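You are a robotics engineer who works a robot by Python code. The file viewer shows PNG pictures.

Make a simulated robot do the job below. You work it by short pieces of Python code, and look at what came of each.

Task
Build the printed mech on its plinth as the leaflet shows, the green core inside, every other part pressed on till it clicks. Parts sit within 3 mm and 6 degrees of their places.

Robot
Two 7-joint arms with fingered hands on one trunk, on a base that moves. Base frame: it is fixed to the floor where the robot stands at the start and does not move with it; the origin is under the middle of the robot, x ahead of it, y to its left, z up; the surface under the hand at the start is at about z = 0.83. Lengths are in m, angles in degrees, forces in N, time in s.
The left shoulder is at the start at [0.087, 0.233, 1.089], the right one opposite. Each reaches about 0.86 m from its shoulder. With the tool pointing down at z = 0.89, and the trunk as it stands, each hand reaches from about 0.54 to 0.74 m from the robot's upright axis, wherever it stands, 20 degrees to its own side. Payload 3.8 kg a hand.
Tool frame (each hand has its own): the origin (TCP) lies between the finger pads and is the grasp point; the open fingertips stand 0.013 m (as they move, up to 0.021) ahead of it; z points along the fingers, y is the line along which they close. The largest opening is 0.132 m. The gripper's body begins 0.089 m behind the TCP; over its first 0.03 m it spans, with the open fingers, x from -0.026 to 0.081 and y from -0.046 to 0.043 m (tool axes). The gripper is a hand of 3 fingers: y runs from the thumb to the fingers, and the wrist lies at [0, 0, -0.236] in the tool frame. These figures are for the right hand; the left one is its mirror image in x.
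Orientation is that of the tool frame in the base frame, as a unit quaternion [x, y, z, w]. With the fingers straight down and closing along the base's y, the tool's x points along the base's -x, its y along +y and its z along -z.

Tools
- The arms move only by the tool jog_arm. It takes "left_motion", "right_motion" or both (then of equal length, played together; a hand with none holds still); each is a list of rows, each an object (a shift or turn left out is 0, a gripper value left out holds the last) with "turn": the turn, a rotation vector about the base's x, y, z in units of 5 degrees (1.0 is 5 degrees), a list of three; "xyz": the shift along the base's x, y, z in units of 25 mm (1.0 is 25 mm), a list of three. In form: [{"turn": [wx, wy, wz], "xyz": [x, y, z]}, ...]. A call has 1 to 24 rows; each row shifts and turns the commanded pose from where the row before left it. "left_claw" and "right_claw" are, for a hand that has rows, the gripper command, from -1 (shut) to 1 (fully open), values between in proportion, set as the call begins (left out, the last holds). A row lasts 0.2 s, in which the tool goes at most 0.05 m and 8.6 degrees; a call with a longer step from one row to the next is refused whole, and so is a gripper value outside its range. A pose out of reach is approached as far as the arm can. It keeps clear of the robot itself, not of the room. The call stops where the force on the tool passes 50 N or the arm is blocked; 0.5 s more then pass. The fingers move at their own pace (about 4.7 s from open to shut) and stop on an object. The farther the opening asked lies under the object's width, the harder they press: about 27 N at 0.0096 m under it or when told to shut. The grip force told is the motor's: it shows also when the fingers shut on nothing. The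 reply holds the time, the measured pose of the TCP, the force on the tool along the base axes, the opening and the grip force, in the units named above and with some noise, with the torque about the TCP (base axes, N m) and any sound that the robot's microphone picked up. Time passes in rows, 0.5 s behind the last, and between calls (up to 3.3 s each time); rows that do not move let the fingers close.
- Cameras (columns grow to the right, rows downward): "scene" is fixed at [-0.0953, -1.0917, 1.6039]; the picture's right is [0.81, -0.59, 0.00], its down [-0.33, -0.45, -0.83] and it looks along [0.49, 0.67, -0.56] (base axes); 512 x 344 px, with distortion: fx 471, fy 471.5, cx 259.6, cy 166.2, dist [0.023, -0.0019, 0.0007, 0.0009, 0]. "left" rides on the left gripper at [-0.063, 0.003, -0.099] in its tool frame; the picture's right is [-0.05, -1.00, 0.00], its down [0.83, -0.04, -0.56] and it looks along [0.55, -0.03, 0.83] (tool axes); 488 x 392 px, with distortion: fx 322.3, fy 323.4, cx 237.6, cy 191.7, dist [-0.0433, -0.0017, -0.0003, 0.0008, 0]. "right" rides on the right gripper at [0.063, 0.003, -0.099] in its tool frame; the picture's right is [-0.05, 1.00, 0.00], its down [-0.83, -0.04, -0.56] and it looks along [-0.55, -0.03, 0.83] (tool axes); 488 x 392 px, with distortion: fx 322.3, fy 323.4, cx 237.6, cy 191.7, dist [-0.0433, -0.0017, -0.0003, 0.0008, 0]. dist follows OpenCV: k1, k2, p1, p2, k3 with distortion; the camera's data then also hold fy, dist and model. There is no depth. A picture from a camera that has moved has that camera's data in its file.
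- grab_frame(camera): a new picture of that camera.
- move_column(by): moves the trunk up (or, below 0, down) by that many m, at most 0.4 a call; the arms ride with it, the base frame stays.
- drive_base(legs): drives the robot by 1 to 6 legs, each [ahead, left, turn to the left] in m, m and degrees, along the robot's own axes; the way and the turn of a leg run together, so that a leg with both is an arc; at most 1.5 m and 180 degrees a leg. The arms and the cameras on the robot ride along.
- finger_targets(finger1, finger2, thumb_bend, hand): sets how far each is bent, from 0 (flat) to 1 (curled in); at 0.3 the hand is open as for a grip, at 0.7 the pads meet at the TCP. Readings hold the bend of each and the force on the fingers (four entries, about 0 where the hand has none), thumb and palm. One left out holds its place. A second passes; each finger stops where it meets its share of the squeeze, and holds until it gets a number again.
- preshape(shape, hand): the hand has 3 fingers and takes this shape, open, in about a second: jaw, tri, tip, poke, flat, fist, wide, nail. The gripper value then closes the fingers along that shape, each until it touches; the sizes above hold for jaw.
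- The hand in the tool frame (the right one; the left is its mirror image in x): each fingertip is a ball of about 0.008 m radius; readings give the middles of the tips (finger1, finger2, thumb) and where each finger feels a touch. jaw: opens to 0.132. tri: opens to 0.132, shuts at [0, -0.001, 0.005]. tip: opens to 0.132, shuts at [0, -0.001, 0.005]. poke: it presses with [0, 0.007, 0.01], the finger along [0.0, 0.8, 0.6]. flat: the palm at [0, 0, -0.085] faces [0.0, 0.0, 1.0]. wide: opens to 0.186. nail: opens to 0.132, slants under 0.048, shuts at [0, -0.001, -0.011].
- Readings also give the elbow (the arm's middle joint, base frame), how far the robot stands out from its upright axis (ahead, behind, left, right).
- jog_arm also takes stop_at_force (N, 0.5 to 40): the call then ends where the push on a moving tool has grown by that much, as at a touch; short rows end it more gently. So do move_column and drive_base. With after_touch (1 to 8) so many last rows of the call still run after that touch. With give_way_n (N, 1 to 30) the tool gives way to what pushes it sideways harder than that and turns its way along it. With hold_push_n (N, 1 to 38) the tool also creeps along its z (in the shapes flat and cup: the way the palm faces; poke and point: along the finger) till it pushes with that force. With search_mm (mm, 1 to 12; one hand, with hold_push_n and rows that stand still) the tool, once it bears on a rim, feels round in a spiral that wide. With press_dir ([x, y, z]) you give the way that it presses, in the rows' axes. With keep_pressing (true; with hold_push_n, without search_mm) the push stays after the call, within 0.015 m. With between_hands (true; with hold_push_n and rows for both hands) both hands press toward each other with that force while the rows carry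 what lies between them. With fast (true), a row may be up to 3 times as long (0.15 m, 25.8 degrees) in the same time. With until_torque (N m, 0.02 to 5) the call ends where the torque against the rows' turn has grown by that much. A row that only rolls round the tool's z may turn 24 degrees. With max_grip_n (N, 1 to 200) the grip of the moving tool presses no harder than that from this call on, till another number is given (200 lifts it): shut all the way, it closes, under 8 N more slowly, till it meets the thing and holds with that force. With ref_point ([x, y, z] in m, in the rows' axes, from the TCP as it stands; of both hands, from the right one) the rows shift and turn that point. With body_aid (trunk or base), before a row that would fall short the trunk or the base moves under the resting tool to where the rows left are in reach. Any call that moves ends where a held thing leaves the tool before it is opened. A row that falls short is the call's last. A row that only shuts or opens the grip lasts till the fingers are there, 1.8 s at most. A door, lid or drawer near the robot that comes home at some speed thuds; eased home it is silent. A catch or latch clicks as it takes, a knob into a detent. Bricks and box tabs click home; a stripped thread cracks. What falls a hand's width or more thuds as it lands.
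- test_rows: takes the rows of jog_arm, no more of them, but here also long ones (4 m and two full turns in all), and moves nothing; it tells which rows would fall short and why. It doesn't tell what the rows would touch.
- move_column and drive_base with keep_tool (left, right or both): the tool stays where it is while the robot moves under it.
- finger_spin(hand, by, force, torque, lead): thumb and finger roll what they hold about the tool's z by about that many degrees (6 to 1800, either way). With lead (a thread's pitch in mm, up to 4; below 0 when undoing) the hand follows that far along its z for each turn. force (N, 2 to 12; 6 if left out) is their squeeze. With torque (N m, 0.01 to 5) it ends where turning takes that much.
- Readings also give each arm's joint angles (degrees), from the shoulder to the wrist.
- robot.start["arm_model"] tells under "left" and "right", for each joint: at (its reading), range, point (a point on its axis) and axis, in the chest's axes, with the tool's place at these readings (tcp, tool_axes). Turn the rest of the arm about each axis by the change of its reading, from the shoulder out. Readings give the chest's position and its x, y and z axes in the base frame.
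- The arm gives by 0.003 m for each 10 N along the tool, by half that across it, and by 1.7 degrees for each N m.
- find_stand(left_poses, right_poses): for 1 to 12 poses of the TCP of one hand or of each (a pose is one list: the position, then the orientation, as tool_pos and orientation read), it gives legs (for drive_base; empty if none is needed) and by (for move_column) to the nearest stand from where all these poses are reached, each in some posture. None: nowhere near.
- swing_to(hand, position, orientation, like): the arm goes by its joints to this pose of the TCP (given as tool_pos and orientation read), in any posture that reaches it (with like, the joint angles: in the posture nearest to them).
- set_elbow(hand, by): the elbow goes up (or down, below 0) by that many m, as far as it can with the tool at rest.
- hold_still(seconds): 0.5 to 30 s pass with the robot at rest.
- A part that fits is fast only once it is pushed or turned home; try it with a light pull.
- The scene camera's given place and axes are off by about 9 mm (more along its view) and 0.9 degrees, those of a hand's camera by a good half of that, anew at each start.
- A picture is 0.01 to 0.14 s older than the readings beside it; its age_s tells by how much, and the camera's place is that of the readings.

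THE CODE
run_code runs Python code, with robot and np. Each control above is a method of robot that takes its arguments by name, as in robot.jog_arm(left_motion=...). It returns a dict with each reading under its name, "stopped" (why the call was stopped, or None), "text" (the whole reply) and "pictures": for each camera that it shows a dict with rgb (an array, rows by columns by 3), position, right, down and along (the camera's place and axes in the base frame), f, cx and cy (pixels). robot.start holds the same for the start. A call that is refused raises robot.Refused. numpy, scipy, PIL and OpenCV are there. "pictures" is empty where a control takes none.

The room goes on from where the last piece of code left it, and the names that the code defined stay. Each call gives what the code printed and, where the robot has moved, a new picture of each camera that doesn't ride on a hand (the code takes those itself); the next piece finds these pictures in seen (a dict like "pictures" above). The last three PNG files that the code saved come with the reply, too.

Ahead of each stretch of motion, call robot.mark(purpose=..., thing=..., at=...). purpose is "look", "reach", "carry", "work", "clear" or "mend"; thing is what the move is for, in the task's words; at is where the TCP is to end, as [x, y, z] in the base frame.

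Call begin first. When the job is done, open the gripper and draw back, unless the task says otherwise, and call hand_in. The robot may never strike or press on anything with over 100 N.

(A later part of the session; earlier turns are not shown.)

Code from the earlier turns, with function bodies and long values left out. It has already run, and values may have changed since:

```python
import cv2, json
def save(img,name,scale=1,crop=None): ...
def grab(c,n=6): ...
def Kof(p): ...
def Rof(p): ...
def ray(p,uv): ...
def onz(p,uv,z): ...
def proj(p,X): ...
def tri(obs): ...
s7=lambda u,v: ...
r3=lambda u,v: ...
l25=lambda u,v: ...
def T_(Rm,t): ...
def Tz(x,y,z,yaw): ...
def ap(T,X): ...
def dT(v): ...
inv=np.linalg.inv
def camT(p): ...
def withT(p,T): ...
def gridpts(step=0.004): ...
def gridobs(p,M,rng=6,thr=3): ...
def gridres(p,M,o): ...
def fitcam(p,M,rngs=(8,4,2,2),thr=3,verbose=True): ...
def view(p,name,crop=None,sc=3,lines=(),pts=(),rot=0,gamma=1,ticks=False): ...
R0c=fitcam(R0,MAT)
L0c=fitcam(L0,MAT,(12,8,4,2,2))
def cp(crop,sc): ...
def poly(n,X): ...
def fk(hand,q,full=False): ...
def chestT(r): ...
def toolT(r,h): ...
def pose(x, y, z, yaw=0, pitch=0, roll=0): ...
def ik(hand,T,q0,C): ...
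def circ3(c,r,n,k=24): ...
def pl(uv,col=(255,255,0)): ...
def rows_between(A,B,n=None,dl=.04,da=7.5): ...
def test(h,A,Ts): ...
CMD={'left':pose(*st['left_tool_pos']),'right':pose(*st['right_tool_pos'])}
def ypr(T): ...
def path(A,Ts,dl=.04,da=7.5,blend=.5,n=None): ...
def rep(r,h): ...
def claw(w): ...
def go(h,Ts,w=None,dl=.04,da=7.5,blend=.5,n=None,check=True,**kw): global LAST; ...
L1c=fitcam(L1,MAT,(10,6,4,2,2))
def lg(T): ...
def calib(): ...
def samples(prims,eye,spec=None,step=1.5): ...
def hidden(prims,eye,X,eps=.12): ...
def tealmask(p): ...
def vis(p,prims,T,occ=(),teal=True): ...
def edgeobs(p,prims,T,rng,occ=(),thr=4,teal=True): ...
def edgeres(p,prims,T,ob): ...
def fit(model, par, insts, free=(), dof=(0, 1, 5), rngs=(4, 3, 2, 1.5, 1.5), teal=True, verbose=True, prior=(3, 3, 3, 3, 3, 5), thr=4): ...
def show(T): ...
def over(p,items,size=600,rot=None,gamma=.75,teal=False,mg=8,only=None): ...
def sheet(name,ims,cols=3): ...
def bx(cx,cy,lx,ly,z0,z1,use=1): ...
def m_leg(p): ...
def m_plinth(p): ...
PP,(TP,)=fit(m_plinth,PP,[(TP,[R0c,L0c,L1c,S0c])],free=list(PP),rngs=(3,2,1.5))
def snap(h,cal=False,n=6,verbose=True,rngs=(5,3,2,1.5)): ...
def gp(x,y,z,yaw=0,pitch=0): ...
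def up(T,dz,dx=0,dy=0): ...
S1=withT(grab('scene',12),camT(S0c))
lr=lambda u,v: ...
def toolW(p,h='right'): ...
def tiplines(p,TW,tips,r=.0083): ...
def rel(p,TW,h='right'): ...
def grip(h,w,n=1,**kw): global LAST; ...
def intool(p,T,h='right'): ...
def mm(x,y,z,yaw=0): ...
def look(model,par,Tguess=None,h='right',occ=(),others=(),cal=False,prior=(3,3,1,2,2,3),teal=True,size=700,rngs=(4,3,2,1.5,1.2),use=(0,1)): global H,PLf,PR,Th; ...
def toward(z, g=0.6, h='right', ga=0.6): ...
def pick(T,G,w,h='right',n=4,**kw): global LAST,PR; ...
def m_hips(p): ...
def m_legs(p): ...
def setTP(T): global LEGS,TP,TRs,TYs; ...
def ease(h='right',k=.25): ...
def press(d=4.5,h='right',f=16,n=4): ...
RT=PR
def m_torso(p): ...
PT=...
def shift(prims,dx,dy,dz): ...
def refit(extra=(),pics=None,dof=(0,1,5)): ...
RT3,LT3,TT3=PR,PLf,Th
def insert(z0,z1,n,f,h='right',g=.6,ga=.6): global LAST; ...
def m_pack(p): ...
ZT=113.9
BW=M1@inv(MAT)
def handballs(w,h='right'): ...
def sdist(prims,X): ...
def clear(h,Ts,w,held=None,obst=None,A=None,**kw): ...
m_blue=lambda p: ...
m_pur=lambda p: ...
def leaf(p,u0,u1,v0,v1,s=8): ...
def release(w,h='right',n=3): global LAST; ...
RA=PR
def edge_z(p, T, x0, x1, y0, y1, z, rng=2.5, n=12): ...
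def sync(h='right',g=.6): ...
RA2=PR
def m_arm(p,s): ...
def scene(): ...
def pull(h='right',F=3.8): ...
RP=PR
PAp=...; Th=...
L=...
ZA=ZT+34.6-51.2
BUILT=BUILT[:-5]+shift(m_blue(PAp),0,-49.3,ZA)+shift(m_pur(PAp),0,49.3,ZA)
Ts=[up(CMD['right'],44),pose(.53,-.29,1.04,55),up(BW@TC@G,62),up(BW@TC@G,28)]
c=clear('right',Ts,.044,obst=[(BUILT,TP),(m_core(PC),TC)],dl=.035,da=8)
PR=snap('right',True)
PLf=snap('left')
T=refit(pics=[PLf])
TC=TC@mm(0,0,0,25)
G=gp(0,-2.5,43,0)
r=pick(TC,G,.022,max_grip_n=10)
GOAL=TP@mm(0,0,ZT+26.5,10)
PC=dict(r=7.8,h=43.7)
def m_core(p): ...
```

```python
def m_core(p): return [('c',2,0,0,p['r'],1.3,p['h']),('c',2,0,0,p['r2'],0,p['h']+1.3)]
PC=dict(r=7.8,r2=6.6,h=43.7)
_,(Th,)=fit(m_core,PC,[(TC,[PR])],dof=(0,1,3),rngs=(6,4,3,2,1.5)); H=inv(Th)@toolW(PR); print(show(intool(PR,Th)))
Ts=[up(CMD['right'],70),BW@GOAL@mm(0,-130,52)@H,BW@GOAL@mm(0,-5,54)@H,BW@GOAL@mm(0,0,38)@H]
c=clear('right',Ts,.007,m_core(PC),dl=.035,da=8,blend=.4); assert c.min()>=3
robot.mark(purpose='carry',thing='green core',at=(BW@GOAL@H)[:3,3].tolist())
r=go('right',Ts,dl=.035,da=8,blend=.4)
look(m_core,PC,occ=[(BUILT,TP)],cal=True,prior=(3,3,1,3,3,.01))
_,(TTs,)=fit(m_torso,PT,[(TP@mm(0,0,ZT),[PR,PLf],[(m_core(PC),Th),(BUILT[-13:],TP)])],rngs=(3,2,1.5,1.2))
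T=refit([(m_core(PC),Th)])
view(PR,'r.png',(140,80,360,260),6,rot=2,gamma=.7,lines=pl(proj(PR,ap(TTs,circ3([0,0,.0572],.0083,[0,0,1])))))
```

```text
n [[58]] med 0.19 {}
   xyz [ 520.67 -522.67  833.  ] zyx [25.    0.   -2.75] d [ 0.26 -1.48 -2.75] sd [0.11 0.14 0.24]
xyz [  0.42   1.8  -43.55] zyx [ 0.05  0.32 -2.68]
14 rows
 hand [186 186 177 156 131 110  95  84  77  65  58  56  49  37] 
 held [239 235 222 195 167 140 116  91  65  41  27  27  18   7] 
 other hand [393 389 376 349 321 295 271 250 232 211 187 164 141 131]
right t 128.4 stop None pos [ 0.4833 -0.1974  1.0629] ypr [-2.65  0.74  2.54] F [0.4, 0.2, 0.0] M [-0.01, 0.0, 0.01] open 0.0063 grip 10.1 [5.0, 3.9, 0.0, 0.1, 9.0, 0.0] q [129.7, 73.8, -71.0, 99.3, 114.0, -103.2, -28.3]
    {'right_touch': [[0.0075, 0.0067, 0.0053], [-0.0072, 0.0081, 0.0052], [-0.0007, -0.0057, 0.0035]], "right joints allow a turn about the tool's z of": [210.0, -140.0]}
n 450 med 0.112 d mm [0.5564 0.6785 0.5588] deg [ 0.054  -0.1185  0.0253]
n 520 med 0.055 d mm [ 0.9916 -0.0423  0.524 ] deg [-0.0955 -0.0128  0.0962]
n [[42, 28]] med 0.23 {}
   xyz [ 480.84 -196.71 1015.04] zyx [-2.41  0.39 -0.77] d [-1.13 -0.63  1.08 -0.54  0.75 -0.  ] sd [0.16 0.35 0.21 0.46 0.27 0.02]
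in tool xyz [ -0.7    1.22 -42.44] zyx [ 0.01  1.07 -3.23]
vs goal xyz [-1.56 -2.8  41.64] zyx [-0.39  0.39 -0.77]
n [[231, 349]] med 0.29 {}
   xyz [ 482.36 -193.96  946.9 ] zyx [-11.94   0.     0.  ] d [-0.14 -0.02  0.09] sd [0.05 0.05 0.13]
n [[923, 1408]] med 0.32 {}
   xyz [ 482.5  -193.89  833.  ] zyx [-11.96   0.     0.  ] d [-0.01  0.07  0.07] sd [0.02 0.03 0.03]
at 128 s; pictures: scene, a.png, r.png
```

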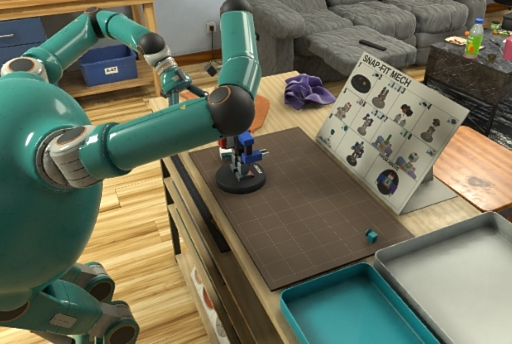

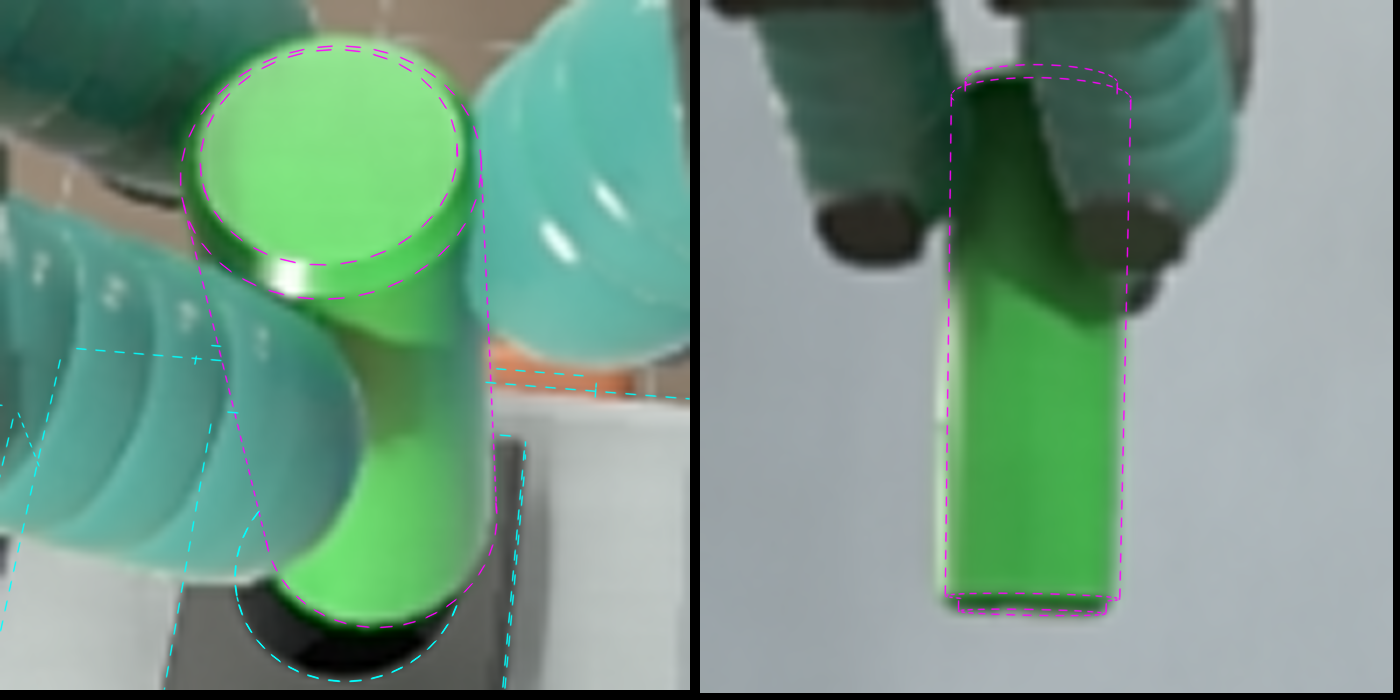

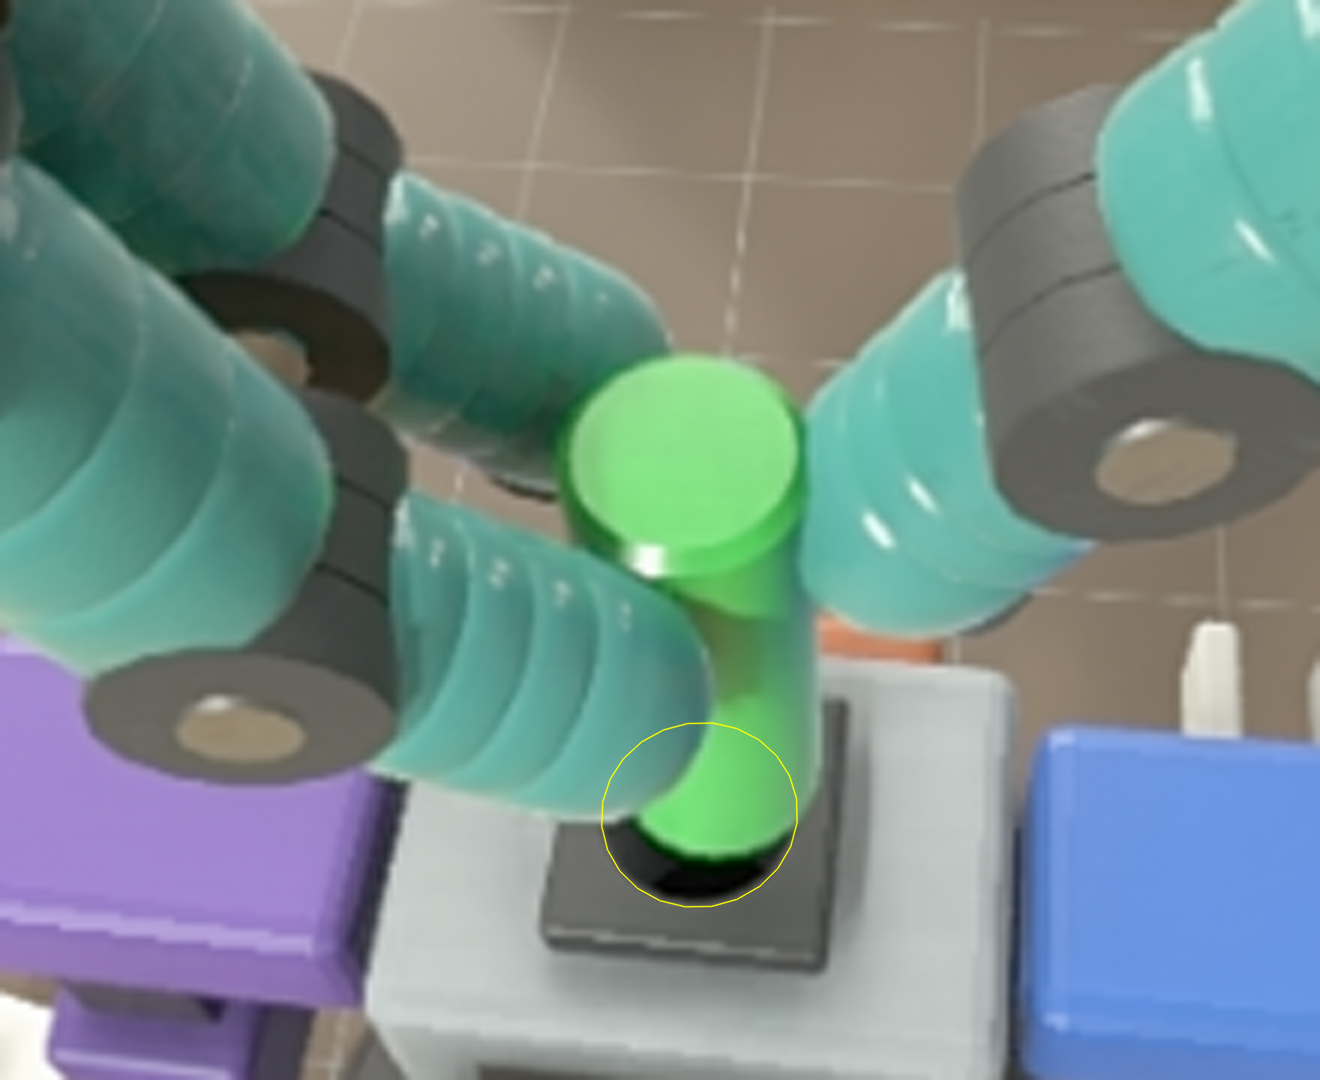

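```python
setTP(T); GOAL=TP@mm(-.1,0,ZT+26.5,10)
def tealmask(p):
    if 'teal' not in p:
        im=p['rgbf']; m=((im[...,1]>im[...,0]*1.3+3)&(im[...,2]>im[...,0]*1.1)&(im[...,2]<im[...,1]*1.2)&((im[...,2]-im[...,0])>.5*(im[...,1]-im[...,0]))).astype(np.uint8)
        p['teal']=cv2.dilate(cv2.morphologyEx(cv2.morphologyEx(m,cv2.MORPH_OPEN,np.ones((2,2))),cv2.MORPH_CLOSE,np.ones((5,5))),np.ones((5,5)))>0
    return p['teal']
PC=dict(r=7.95,r2=6.75,h=43.7)
look(m_core,PC,occ=[(BUILT,TP)],prior=(3,3,1,3,3,.01),rngs=(2,1.5,1.2))
r=go('right',[toward(33.8,.8)],n=3)
look(m_core,PC,occ=[(BUILT,TP)],prior=(1,1,1,1,1,.01),rngs=(2,1.5,1.2))
view(PLf,'l.png',(205,215,275,290),13,rot=2,gamma=.7)
```

```text
n 449 med 0.114 d mm [0.5395 0.6614 0.5527] deg [ 0.0508 -0.1162  0.0261]
n 521 med 0.057 d mm [ 0.9833 -0.0254  0.526 ] deg [-0.0938 -0.0114  0.0948]
n [[71, 100]] med 0.23 {}
   xyz [ 481.39 -196.39 1014.91] zyx [-2.41  0.11 -0.28] d [ 0.55  0.35 -0.13  0.48 -0.28  0.  ] sd [0.11 0.1  0.1  0.17 0.19 0.02]
in tool xyz [ -0.15   1.56 -42.59] zyx [ 0.02  0.79 -2.75]
vs goal xyz [-0.93 -2.55 41.51] zyx [-0.45  0.11 -0.28]
right t 129.3 stop None pos [ 0.4859 -0.1966  1.0542] ypr [-2.65  0.74  2.54] F [0.1, -0.1, 0.1] M [0.01, -0.02, -0.02] open 0.0066 grip 10.1 [4.7, 4.3, 0.1, 0.0, 9.5, 0.1] q [128.8, 73.6, -71.1, 99.9, 113.3, -102.2, -28.2]
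    {'right_touch': [[0.0074, 0.0069, 0.0051], [-0.0067, 0.008, 0.0047], [0.0002, -0.0052, 0.004]], "right joints allow a turn about the tool's z of": [210.0, -140.0]}
n 423 med 0.104 d mm [ 1.3446  0.0625 -0.1944] deg [ 0.0584  0.0016 -0.013 ]
n 526 med 0.062 d mm [ 0.8909 -0.0638  0.4765] deg [-0.1101 -0.0005  0.0846]
n [[73, 97]] med 0.19 {}
   xyz [ 483.59 -194.19 1006.75] zyx [-2.31 -0.59  0.54] d [ 0.43  0.23  0.23  0.75 -0.7  -0.  ] sd [0.14 0.11 0.09 0.19 0.23 0.02]
in tool xyz [  0.28   1.81 -42.38] zyx [ 0.05  0.1  -1.99]
vs goal xyz [ 1.2  -0.28 33.35] zyx [-0.35 -0.59  0.54]
at 129 s; pictures: scene, a.png, l.png
```

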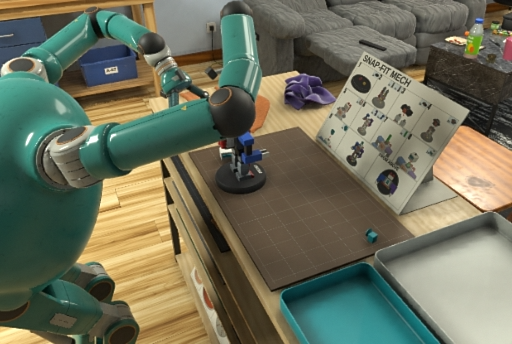

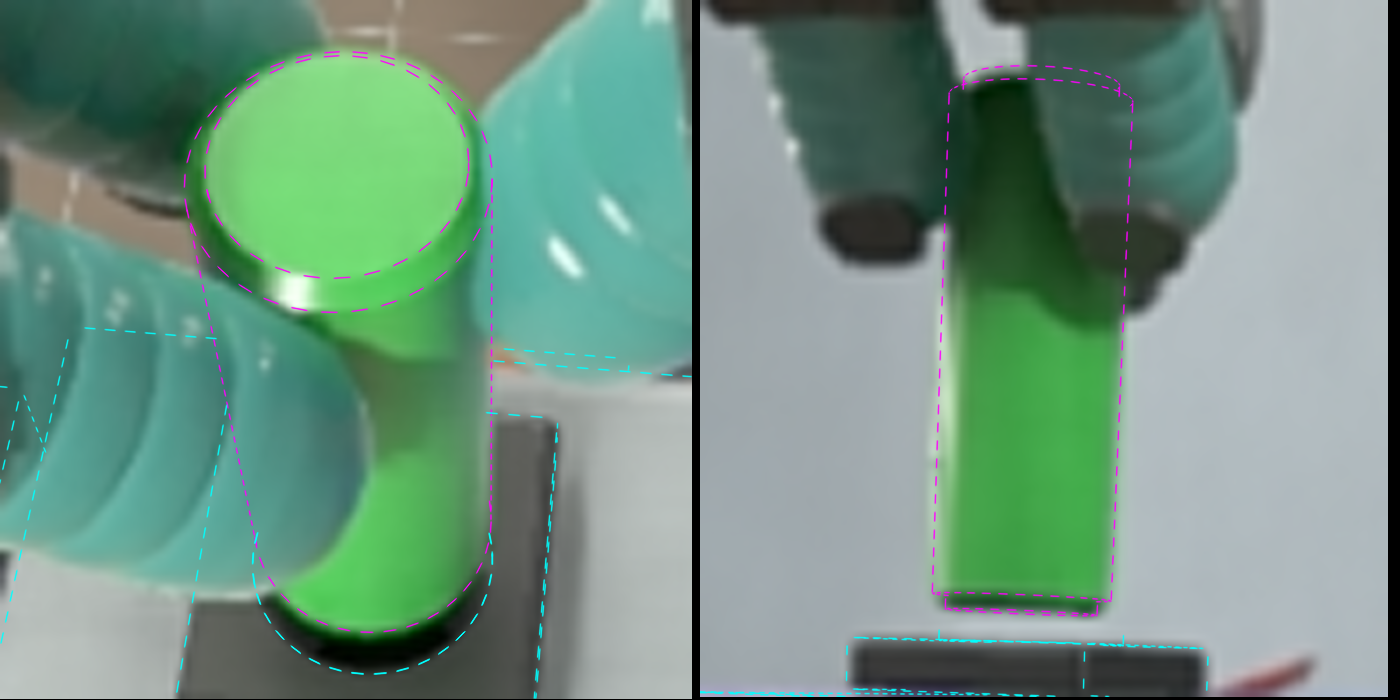

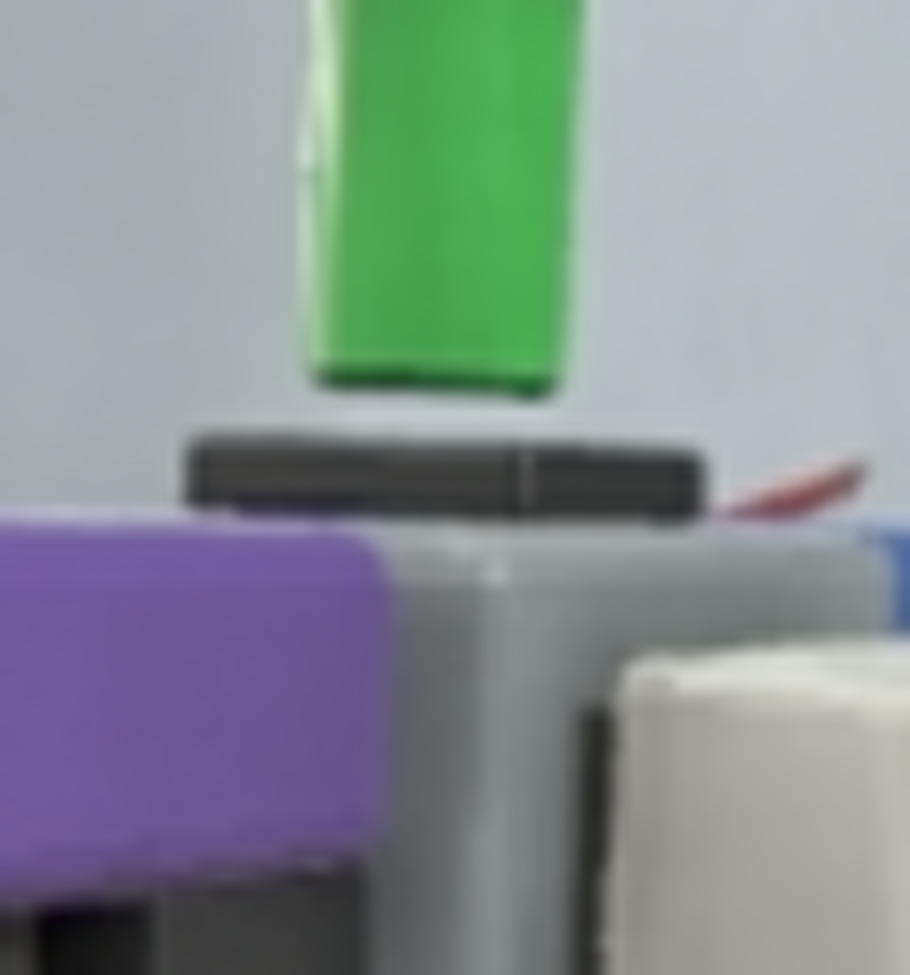

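```python
r=insert(32,3,10,3.5,g=.6,ga=.3)
look(m_core,PC,occ=[(BUILT,TP)],prior=(1,1,1,1,1,.01),rngs=(3,2,1.5,1.2))
view(PLf,'l.png',(195,205,285,300),10,rot=2,gamma=.7)
```

```text
right t 132.0 stop None pos [ 0.4843 -0.1941  1.023 ] ypr [-2.08  0.76  2.53] F [-0.1, -0.6, 1.1] M [-0.03, 0.04, -0.01] open 0.0066 grip 10.1 [5.8, 4.1, 0.0, 0.0, 9.9, 0.0] q [125.3, 74.3, -71.4, 103.4, 111.3, -98.8, -27.7]
    {'right_touch': [[0.0069, 0.0072, 0.0067], [-0.0076, 0.0071, 0.0038], [-0.0004, -0.0048, 0.0037]], "right joints allow a turn about the tool's z of": [200.0, -150.0]}
n 384 med 0.112 d mm [ 0.6795  1.1307 -0.0354] deg [ 0.0754 -0.0458  0.0453]
n 528 med 0.058 d mm [ 0.9482 -0.1119  0.4582] deg [-0.1128 -0.0041  0.0908]
n [[45, 8]] med 0.13 {}
   xyz [ 482.49 -192.75  976.88] zyx [-1.81 -0.95  0.47] d [-0.29 -0.19  0.91 -0.06 -0.37 -0.  ] sd [0.66 0.71 0.26 0.91 0.78 0.02]
in tool xyz [ -0.01   1.65 -41.47] zyx [ 0.06 -0.27 -2.06]
vs goal xyz [0.05 1.13 3.48] zyx [ 0.15 -0.95  0.47]
at 132 s; pictures: scene, a.png, l.png
```

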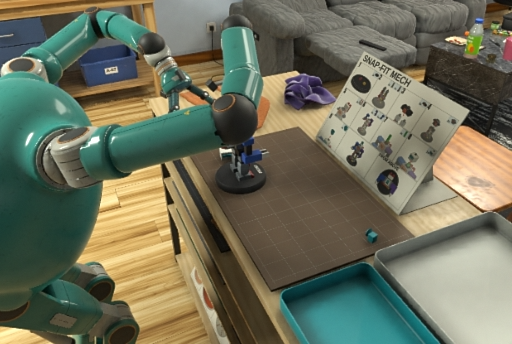

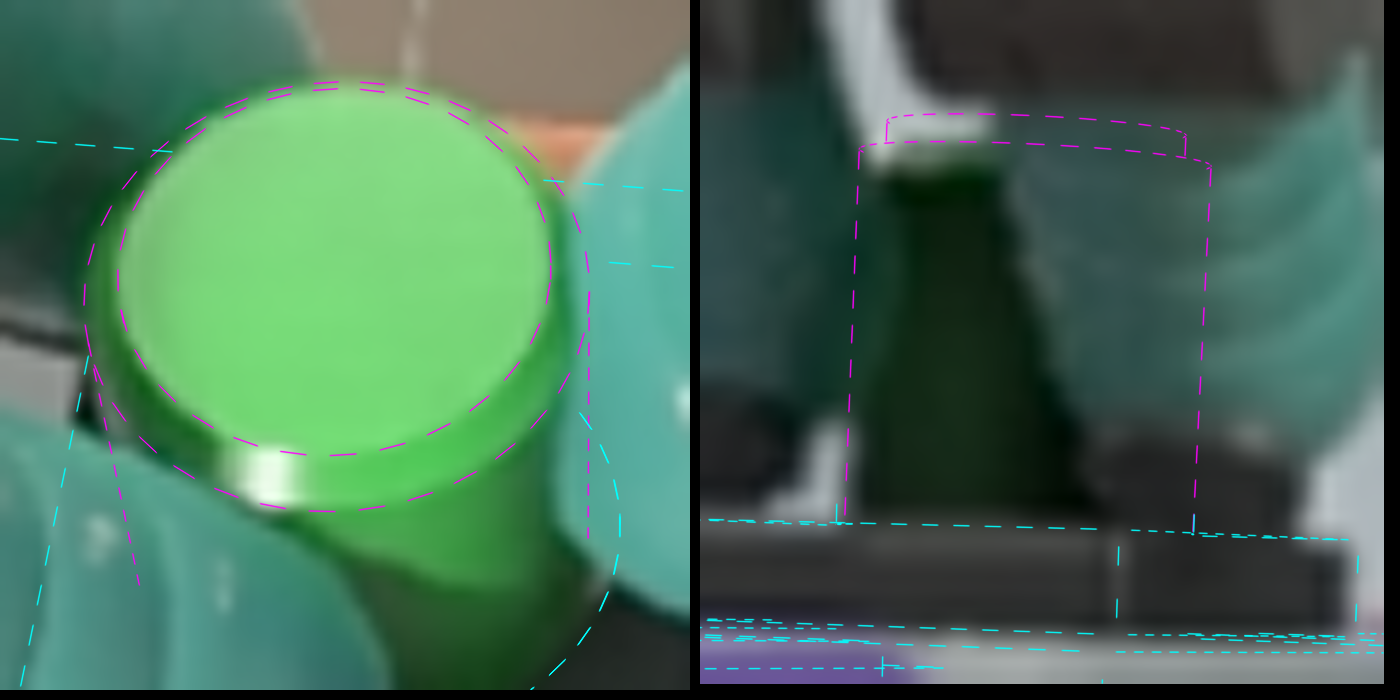

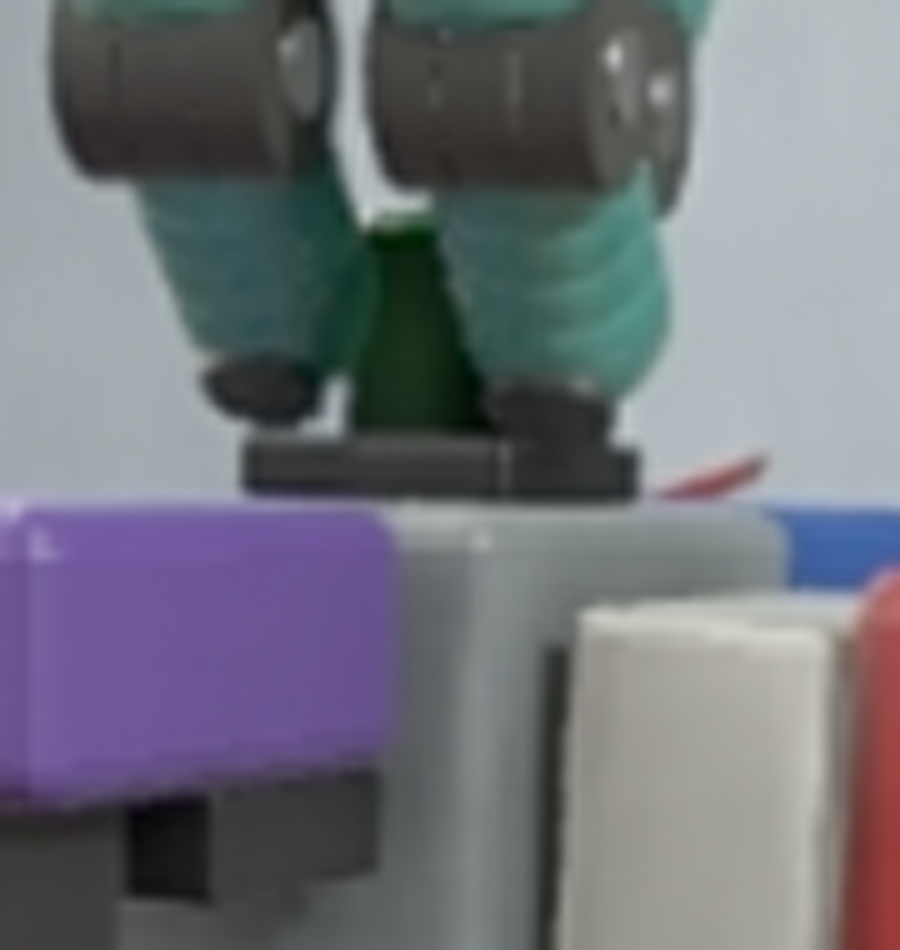

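```python
robot.mark(purpose='clear',thing='green core',at=up(CMD['right'],35)[:3,3].tolist())
r=robot.jog_arm(right_motion=[{},{'xyz':[0,0,.02]},{'xyz':[0,0,.06]}],right_claw=claw(.028)); LAST=r; CMD['right']=up(CMD['right'],2); rep(r,'right')
PR=snap('right'); PLf=snap('left')
print('core top',edge_z(PLf,TP@mm(0,0,ZT),-2,2,1,-1,71.5,4))
def m_head(p): return [bx(0,0,p['x'],p['y'],0,p['z']),bx(p['pc'],0,p['px'],p['py'],p['z'],p['p1']),('b',p['x']/2,p['vx'],-p['vy']/2,p['vy']/2,p['v0'],p['v1'])]
PD=dict(x=33,y=33,z=28,pc=-2.5,px=7,py=7,p1=35,vx=19,vy=26,v0=13,v1=22)
TD=Tz(.505,-.074,.833,-118)
_,(TD,)=fit(m_head,PD,[(TD,[L0c,RT,PLf,S1])],teal=False,rngs=(8,6,4,3,2))
PD,(TD,)=fit(m_head,PD,[(TD,[L0c,RT,PLf,S1])],free=list(PD),teal=False)
def m_crest(p): return [bx(0,0,p['x'],p['y'],0,p['z']),('c',0,0,p['dz'],p['dr'],p['d0'],p['d0']+1)]
PK=dict(x=16,y=16,z=19,dz=11,dr=11,d0=12)
TK=Tz(.5926,-.5837,.833,100)
PK,(TK,)=fit(m_crest,PK,[(TK,[RA2,RA,R0c,L1c,S1])],free=list(PK),teal=False)
sheet('a.png',[over(p,[(m_head(PD),TD)],400) for p in(L0c,RT,PLf,S1)]+[over(p,[(m_crest(PK),TK)],400) for p in(RA2,RA,R0c,L1c)],4)
sheet('b.png',[view(PLf,None,(195,210,285,300),8,rot=2,gamma=.7),view(PR,None,(160,90,340,270),4,rot=2)])
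```

```text
right t 133.8 stop None pos [ 0.4851 -0.1945  1.0261] ypr [-2.19  0.64  2.53] F [-0.5, -0.6, 0.1] M [0.02, 0.01, -0.01] open 0.0283 grip 0.0 [0.0, 0.0, 0.0, 0.0, 0.1, 0.1] q [125.4, 74.3, -71.3, 103.2, 111.4, -99.0, -27.7]
    {"right joints allow a turn about the tool's z of": [200.0, -150.0]}
n 427 med 0.128 d mm [ 0.8474 -0.5479  0.6019] deg [-0.0373  0.0046 -0.0247]
n 524 med 0.055 d mm [ 0.9306 -0.1249  0.4774] deg [-0.1196 -0.0018  0.0949]
core top (np.float64(70.3), np.float64(6.7))
n [[128, 242, 42, 217]] med 0.29 {}
   xyz [508.   -77.02 833.  ] zyx [-113.52    0.      0.  ] d [1.26 4.07 4.48] sd [0.08 0.04 0.17]
n [[116, 230, 36, 226]] med 0.14 {'x': 33.3, 'y': 33.5, 'z': 26.7, 'pc': -2.9, 'px': 6.7, 'py': 7.1, 'p1': 33.9, 'vx': 18.3, 'vy': 26.1, 'v0': 11.9, 'v1': 19.8}
   xyz [508.09 -77.27 833.  ] zyx [-113.33    0.      0.  ] d [0.2  0.18 0.18] sd [0.05 0.04 0.16]
n [[120, 127, 136, 120, 129]] med 0.14 {'x': 15.6, 'y': 15.6, 'z': 19.6, 'dz': 16.7, 'dr': 11.0, 'd0': 11.8}
   xyz [ 593.22 -582.81  833.  ] zyx [91.64  0.    0.  ] d [ 0.77 -0.77 -8.36] sd [0.14 0.04 0.23]
at 134 s; pictures: scene, a.png, b.png
```

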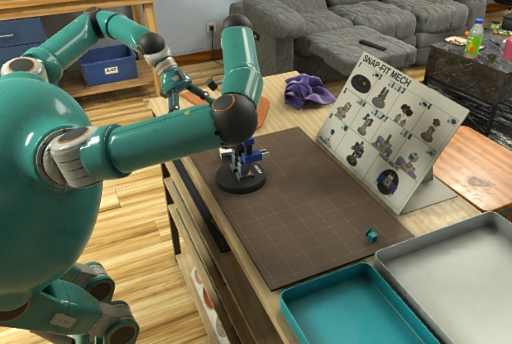

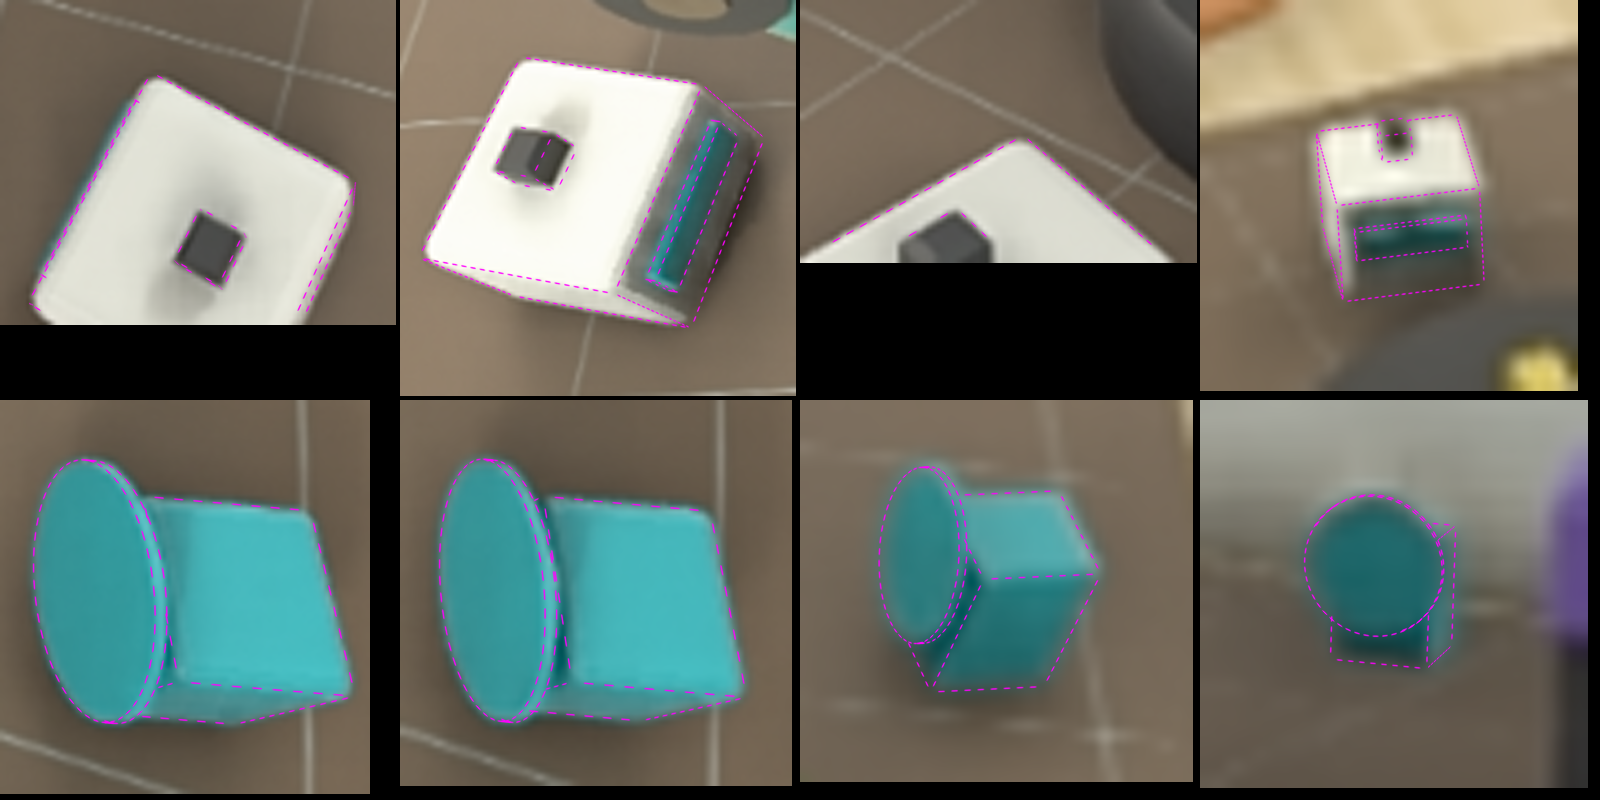

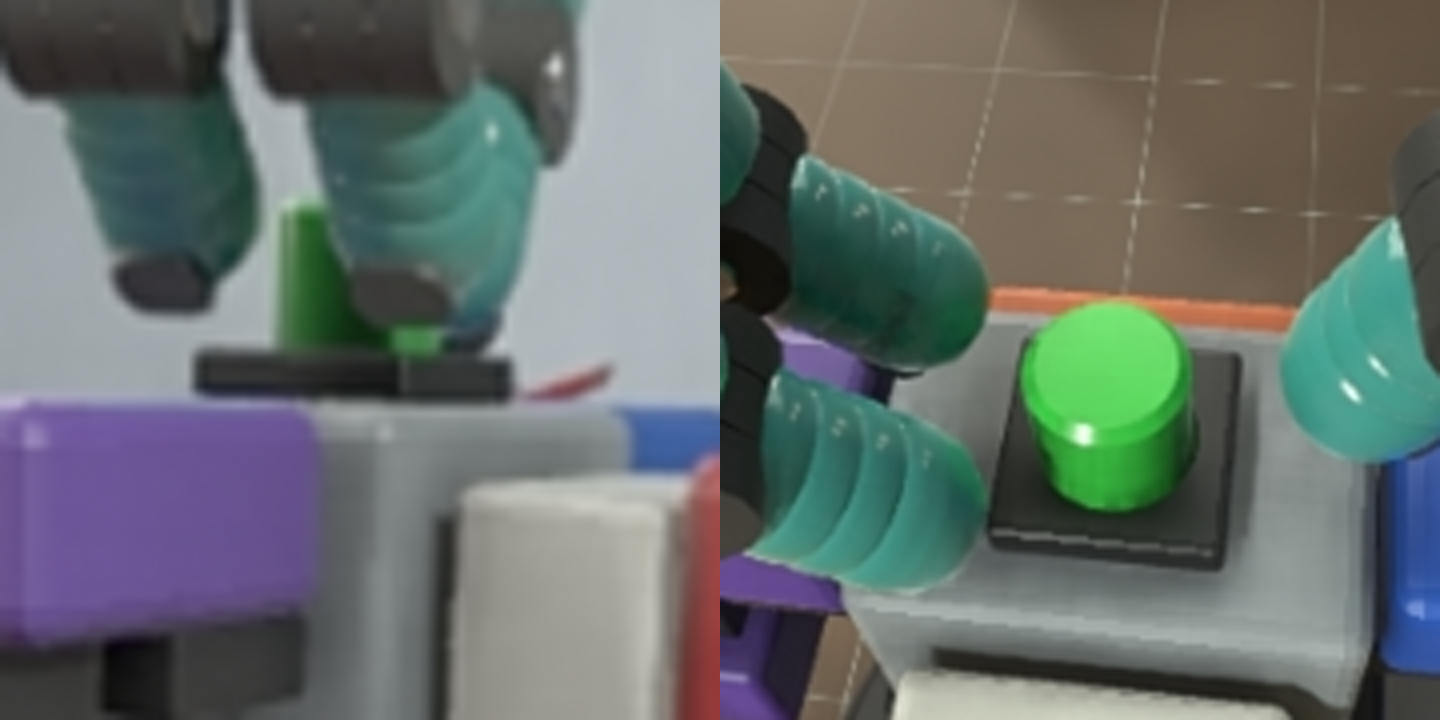

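```python
_,(T2,)=fit(m_core,PC,[(TP@mm(0,0,ZT+27.3),[PR,PLf],[(BUILT,TP)])],dof=(0,1,2),rngs=(3,2,1.5,1.2)); print(show(inv(TP@mm(0,0,ZT))@T2))
BUILT0=BUILT; BUILT=BUILT+shift(m_core(PC),0,0,ZT+27.3)+[('c',2,0,0,72,0,18,0)]
GK=gp(2.5,0,20,-90); GD_=gp(-1.7,0,19.7,180,-20)
TsR=[up(CMD['right'],30),pose(.53,-.36,1.045,0),up(BW@TK@GK,70),up(BW@TK@GK,36)]
TsL=[BW@TD@mm(-52,-25,95,14)@gp(0,0,19.7,180,-30),BW@TD@mm(-16,0,42)@GD_]
c=clear('right',TsR,.03,n=15); c=clear('left',TsL,.1,obst=[(BUILT,TP),(m_head(PD),TD)],n=15)
clear('left',[BW@TD@GD_],.05,A=TsL[-1])
GOAL=TP@mm(0,0,ZT+57.3); H=GD_
TsL2=[BW@TD@mm(-25,0,75)@GD_,BW@GOAL@mm(0,135,35,-50)@H,BW@GOAL@mm(0,10,36,0)@H,BW@GOAL@mm(0,0,20)@H]
clear('left',TsL2,.03,m_head(PD),A=BW@TD@GD_,dl=.035,da=8)
test('left',CMD['left'],TsL+[BW@TD@GD_]); test('right',CMD['right'],TsR)
q=np.array(LAST['left_joint angles'])
for T in TsL+[BW@TD@GD_]+TsL2+[BW@GOAL@H]:
    q,e=ik('left',T,q,chestT(LAST)); print(q,e)
```

```text
n [[77, 15]] med 0.1 {}
   xyz [ 482.01 -193.36  974.3 ] zyx [-11.96   0.     0.  ] d [-0.59  0.42  0.1 ] sd [0.13 0.04 0.24]
xyz [-0.59  0.42 27.4 ] zyx [0. 0. 0.]
15 rows
 hand [  8   9  15  33  36  53  72  93 113 136 156 181 208 231 242] 
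 held [999 999 999 999 999 999 999 999 999 999 999 999 999 999 999] 
 other hand [112 124 146 173 200 228 256 282 308 336 365 395 425 450 463]
15 rows
 hand [70 72 74 76 79 81 84 87 86 79 69 59 51 45 42] 
 held [999 999 999 999 999 999 999 999 999 999 999 999 999 999 999] 
 other hand [101 102 105 108 112 117 122 126 124 119 111 101  92  84  81]
3 rows
 hand [51 42 37] 
 held [999 999 999] 
 other hand [81 81 81]
17 rows
 hand [37 49 52 50 48 45 43 43 50 57 50 44 44 33 25 20 17] 
 held [29 39 46 48 48 48 47 45 47 51 43 40 40 31 21 14 11] 
 other hand [ 80  78  78  78  78  68  54  43  36  23   3 -13 -21 -21 -33 -37 -40]
every row is in reach
left fingertips at the last pose, as now bent (base frame): [[0.449, -0.035, 0.85], [0.44, -0.055, 0.859], [0.581, -0.105, 0.855]]
every row is in reach
right fingertips at the last pose, as now bent (base frame): [[0.582, -0.557, 0.89], [0.606, -0.557, 0.891], [0.595, -0.602, 0.892]]
[113.  53. -68.  93. -67.  72.  55.] 0.01
[116.  38. -74.  79. -71.  79.  42.] 0.0
[113.  35. -76.  80. -74.  74.  43.] 0.0
[119.  40. -72.  78. -69.  82.  41.] 0.0
[136.  45. -74.  88. -71.  81. 103.] 0.0
[151.  18. -85.  68. -75.  85. 160.] 0.01
[150.  16. -85.  68. -75.  83. 161.] 0.0
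[149.  17. -87.  70. -76.  81. 163.] 0.0
at 134 s; pictures: scene
```

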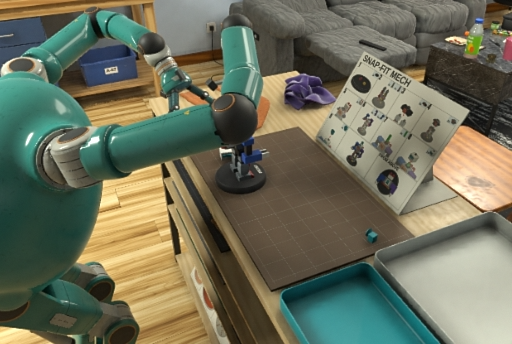

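```python
robot.mark(purpose='reach',thing='head (left hand), while the right hand goes toward the crest',at=(BW@TD@GD_)[:3,3].tolist())
rr=path(CMD['right'],TsR,n=15); rl=path(CMD['left'],TsL,n=15)
t=robot.test_rows(left_motion=rl,right_motion=rr)['text']; print(t); assert 'every row' in t
r=robot.jog_arm(left_motion=rl,right_motion=rr,left_claw=claw(.058),right_claw=claw(.044)); LAST=r
CMD['right']=TsR[-1].copy(); CMD['left']=TsL[-1].copy(); rep(r,'left'); rep(r,'right')
PR=snap('left',True); RK=snap('right',True); LD=PR
print((np.array(r['left_tool_pos'])-CMD['left'][:3,3])*1000,((BW@toolW(PR,'left'))[:3,3]-CMD['left'][:3,3])*1000)
PD,(TD,)=fit(m_head,PD,[(TD,[PR,L0c,RT,S1])],free=list(PD),teal=False)
PK,(TK,)=fit(m_crest,PK,[(TK,[RK,RA2,RA,R0c,L1c,S1])],free=list(PK),teal=False)
print('in tool',show(intool(PR,TD,'left')))
test('left',CMD['left'],[BW@TD@GD_]+TsL2+[up(BW@GOAL@H,-12)])
view(PR,'l.png',sc=2.5,rot=2,lines=tiplines(PR,toolW(PR,'left'),r['left_fingertips']))
sheet('a.png',[over(PR,[(m_head(PD),TD)],600),over(RK,[(m_crest(PK),TK)],600)])
```

```text
every row is in reach
left fingertips at the last pose, as now bent (base frame): [[0.455, -0.02, 0.892], [0.446, -0.041, 0.901], [0.587, -0.09, 0.898]]
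right fingertips at the last pose, as now bent (base frame): [[0.582, -0.557, 0.89], [0.606, -0.557, 0.89], [0.595, -0.602, 0.891]]
left t 137.3 stop None pos [ 0.52   -0.0592  0.9015] ypr [ 66.21 -19.96  -0.04] F [-0.5, 0.0, -0.7] M [-0.01, -0.01, 0.02] open 0.0572 grip 0.1 [0.1, 0.1, 0.1, 0.0, 0.0, 0.0] q [117.7, 38.6, -75.8, 79.4, -69.7, 77.4, 41.4]
    {"left joints allow a turn about the tool's z of": [210.0, -170.0], "right joints allow a turn about the tool's z of": [280.0, -60.0]}
right t 137.3 stop None pos [ 0.5953 -0.5807  0.8946] ypr [ 1.03  0.34 -0.12] F [0.2, 0.4, 0.1] M [0.01, 0.03, 0.01] open 0.0435 grip 0.1 [0.0, 0.0, 0.0, 0.1, 0.1, 0.0] q [105.6, 72.5, -76.2, 28.7, 97.0, -92.7, -110.5]
    {"left joints allow a turn about the tool's z of": [210.0, -170.0], "right joints allow a turn about the tool's z of": [280.0, -60.0]}
n 491 med 0.063 d mm [-0.1352 -0.7311  0.6898] deg [-0.0317  0.0708 -0.0564]
n 146 med 0.079 d mm [-0.6119  0.0597  0.6423] deg [0.0803 0.1511 0.042 ]
[ 1.0305 -0.608   1.4073] [ 0.9708 -0.757   0.4626]
n [[142, 111, 233, 228]] med 0.15 {'x': 33.4, 'y': 33.5, 'z': 26.7, 'pc': -3.1, 'px': 5.0, 'py': 7.0, 'p1': 35.0, 'vx': 18.2, 'vy': 26.2, 'v0': 11.9, 'v1': 19.8}
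   xyz [508.07 -77.31 833.  ] zyx [-113.29    0.      0.  ] d [ 0.04 -0.    0.04] sd [0.05 0.03 0.13]
n [[128, 120, 127, 136, 120, 130]] med 0.15 {'x': 15.6, 'y': 15.6, 'z': 19.5, 'dz': 16.7, 'dr': 11.0, 'd0': 11.9}
   xyz [ 593.23 -582.87  833.  ] zyx [91.66  0.    0.  ] d [-0.06 -0.01  0.02] sd [0.07 0.04 0.19]
in tool xyz [  4.87   1.21 -64.38] zyx [-179.88   19.99    0.  ]
every row is in reach
left fingertips at the last pose, as now bent (base frame): [[0.467, -0.224, 1.01], [0.489, -0.229, 1.018], [0.494, -0.154, 1.015]]
at 137 s; pictures: scene, l.png, a.png
```

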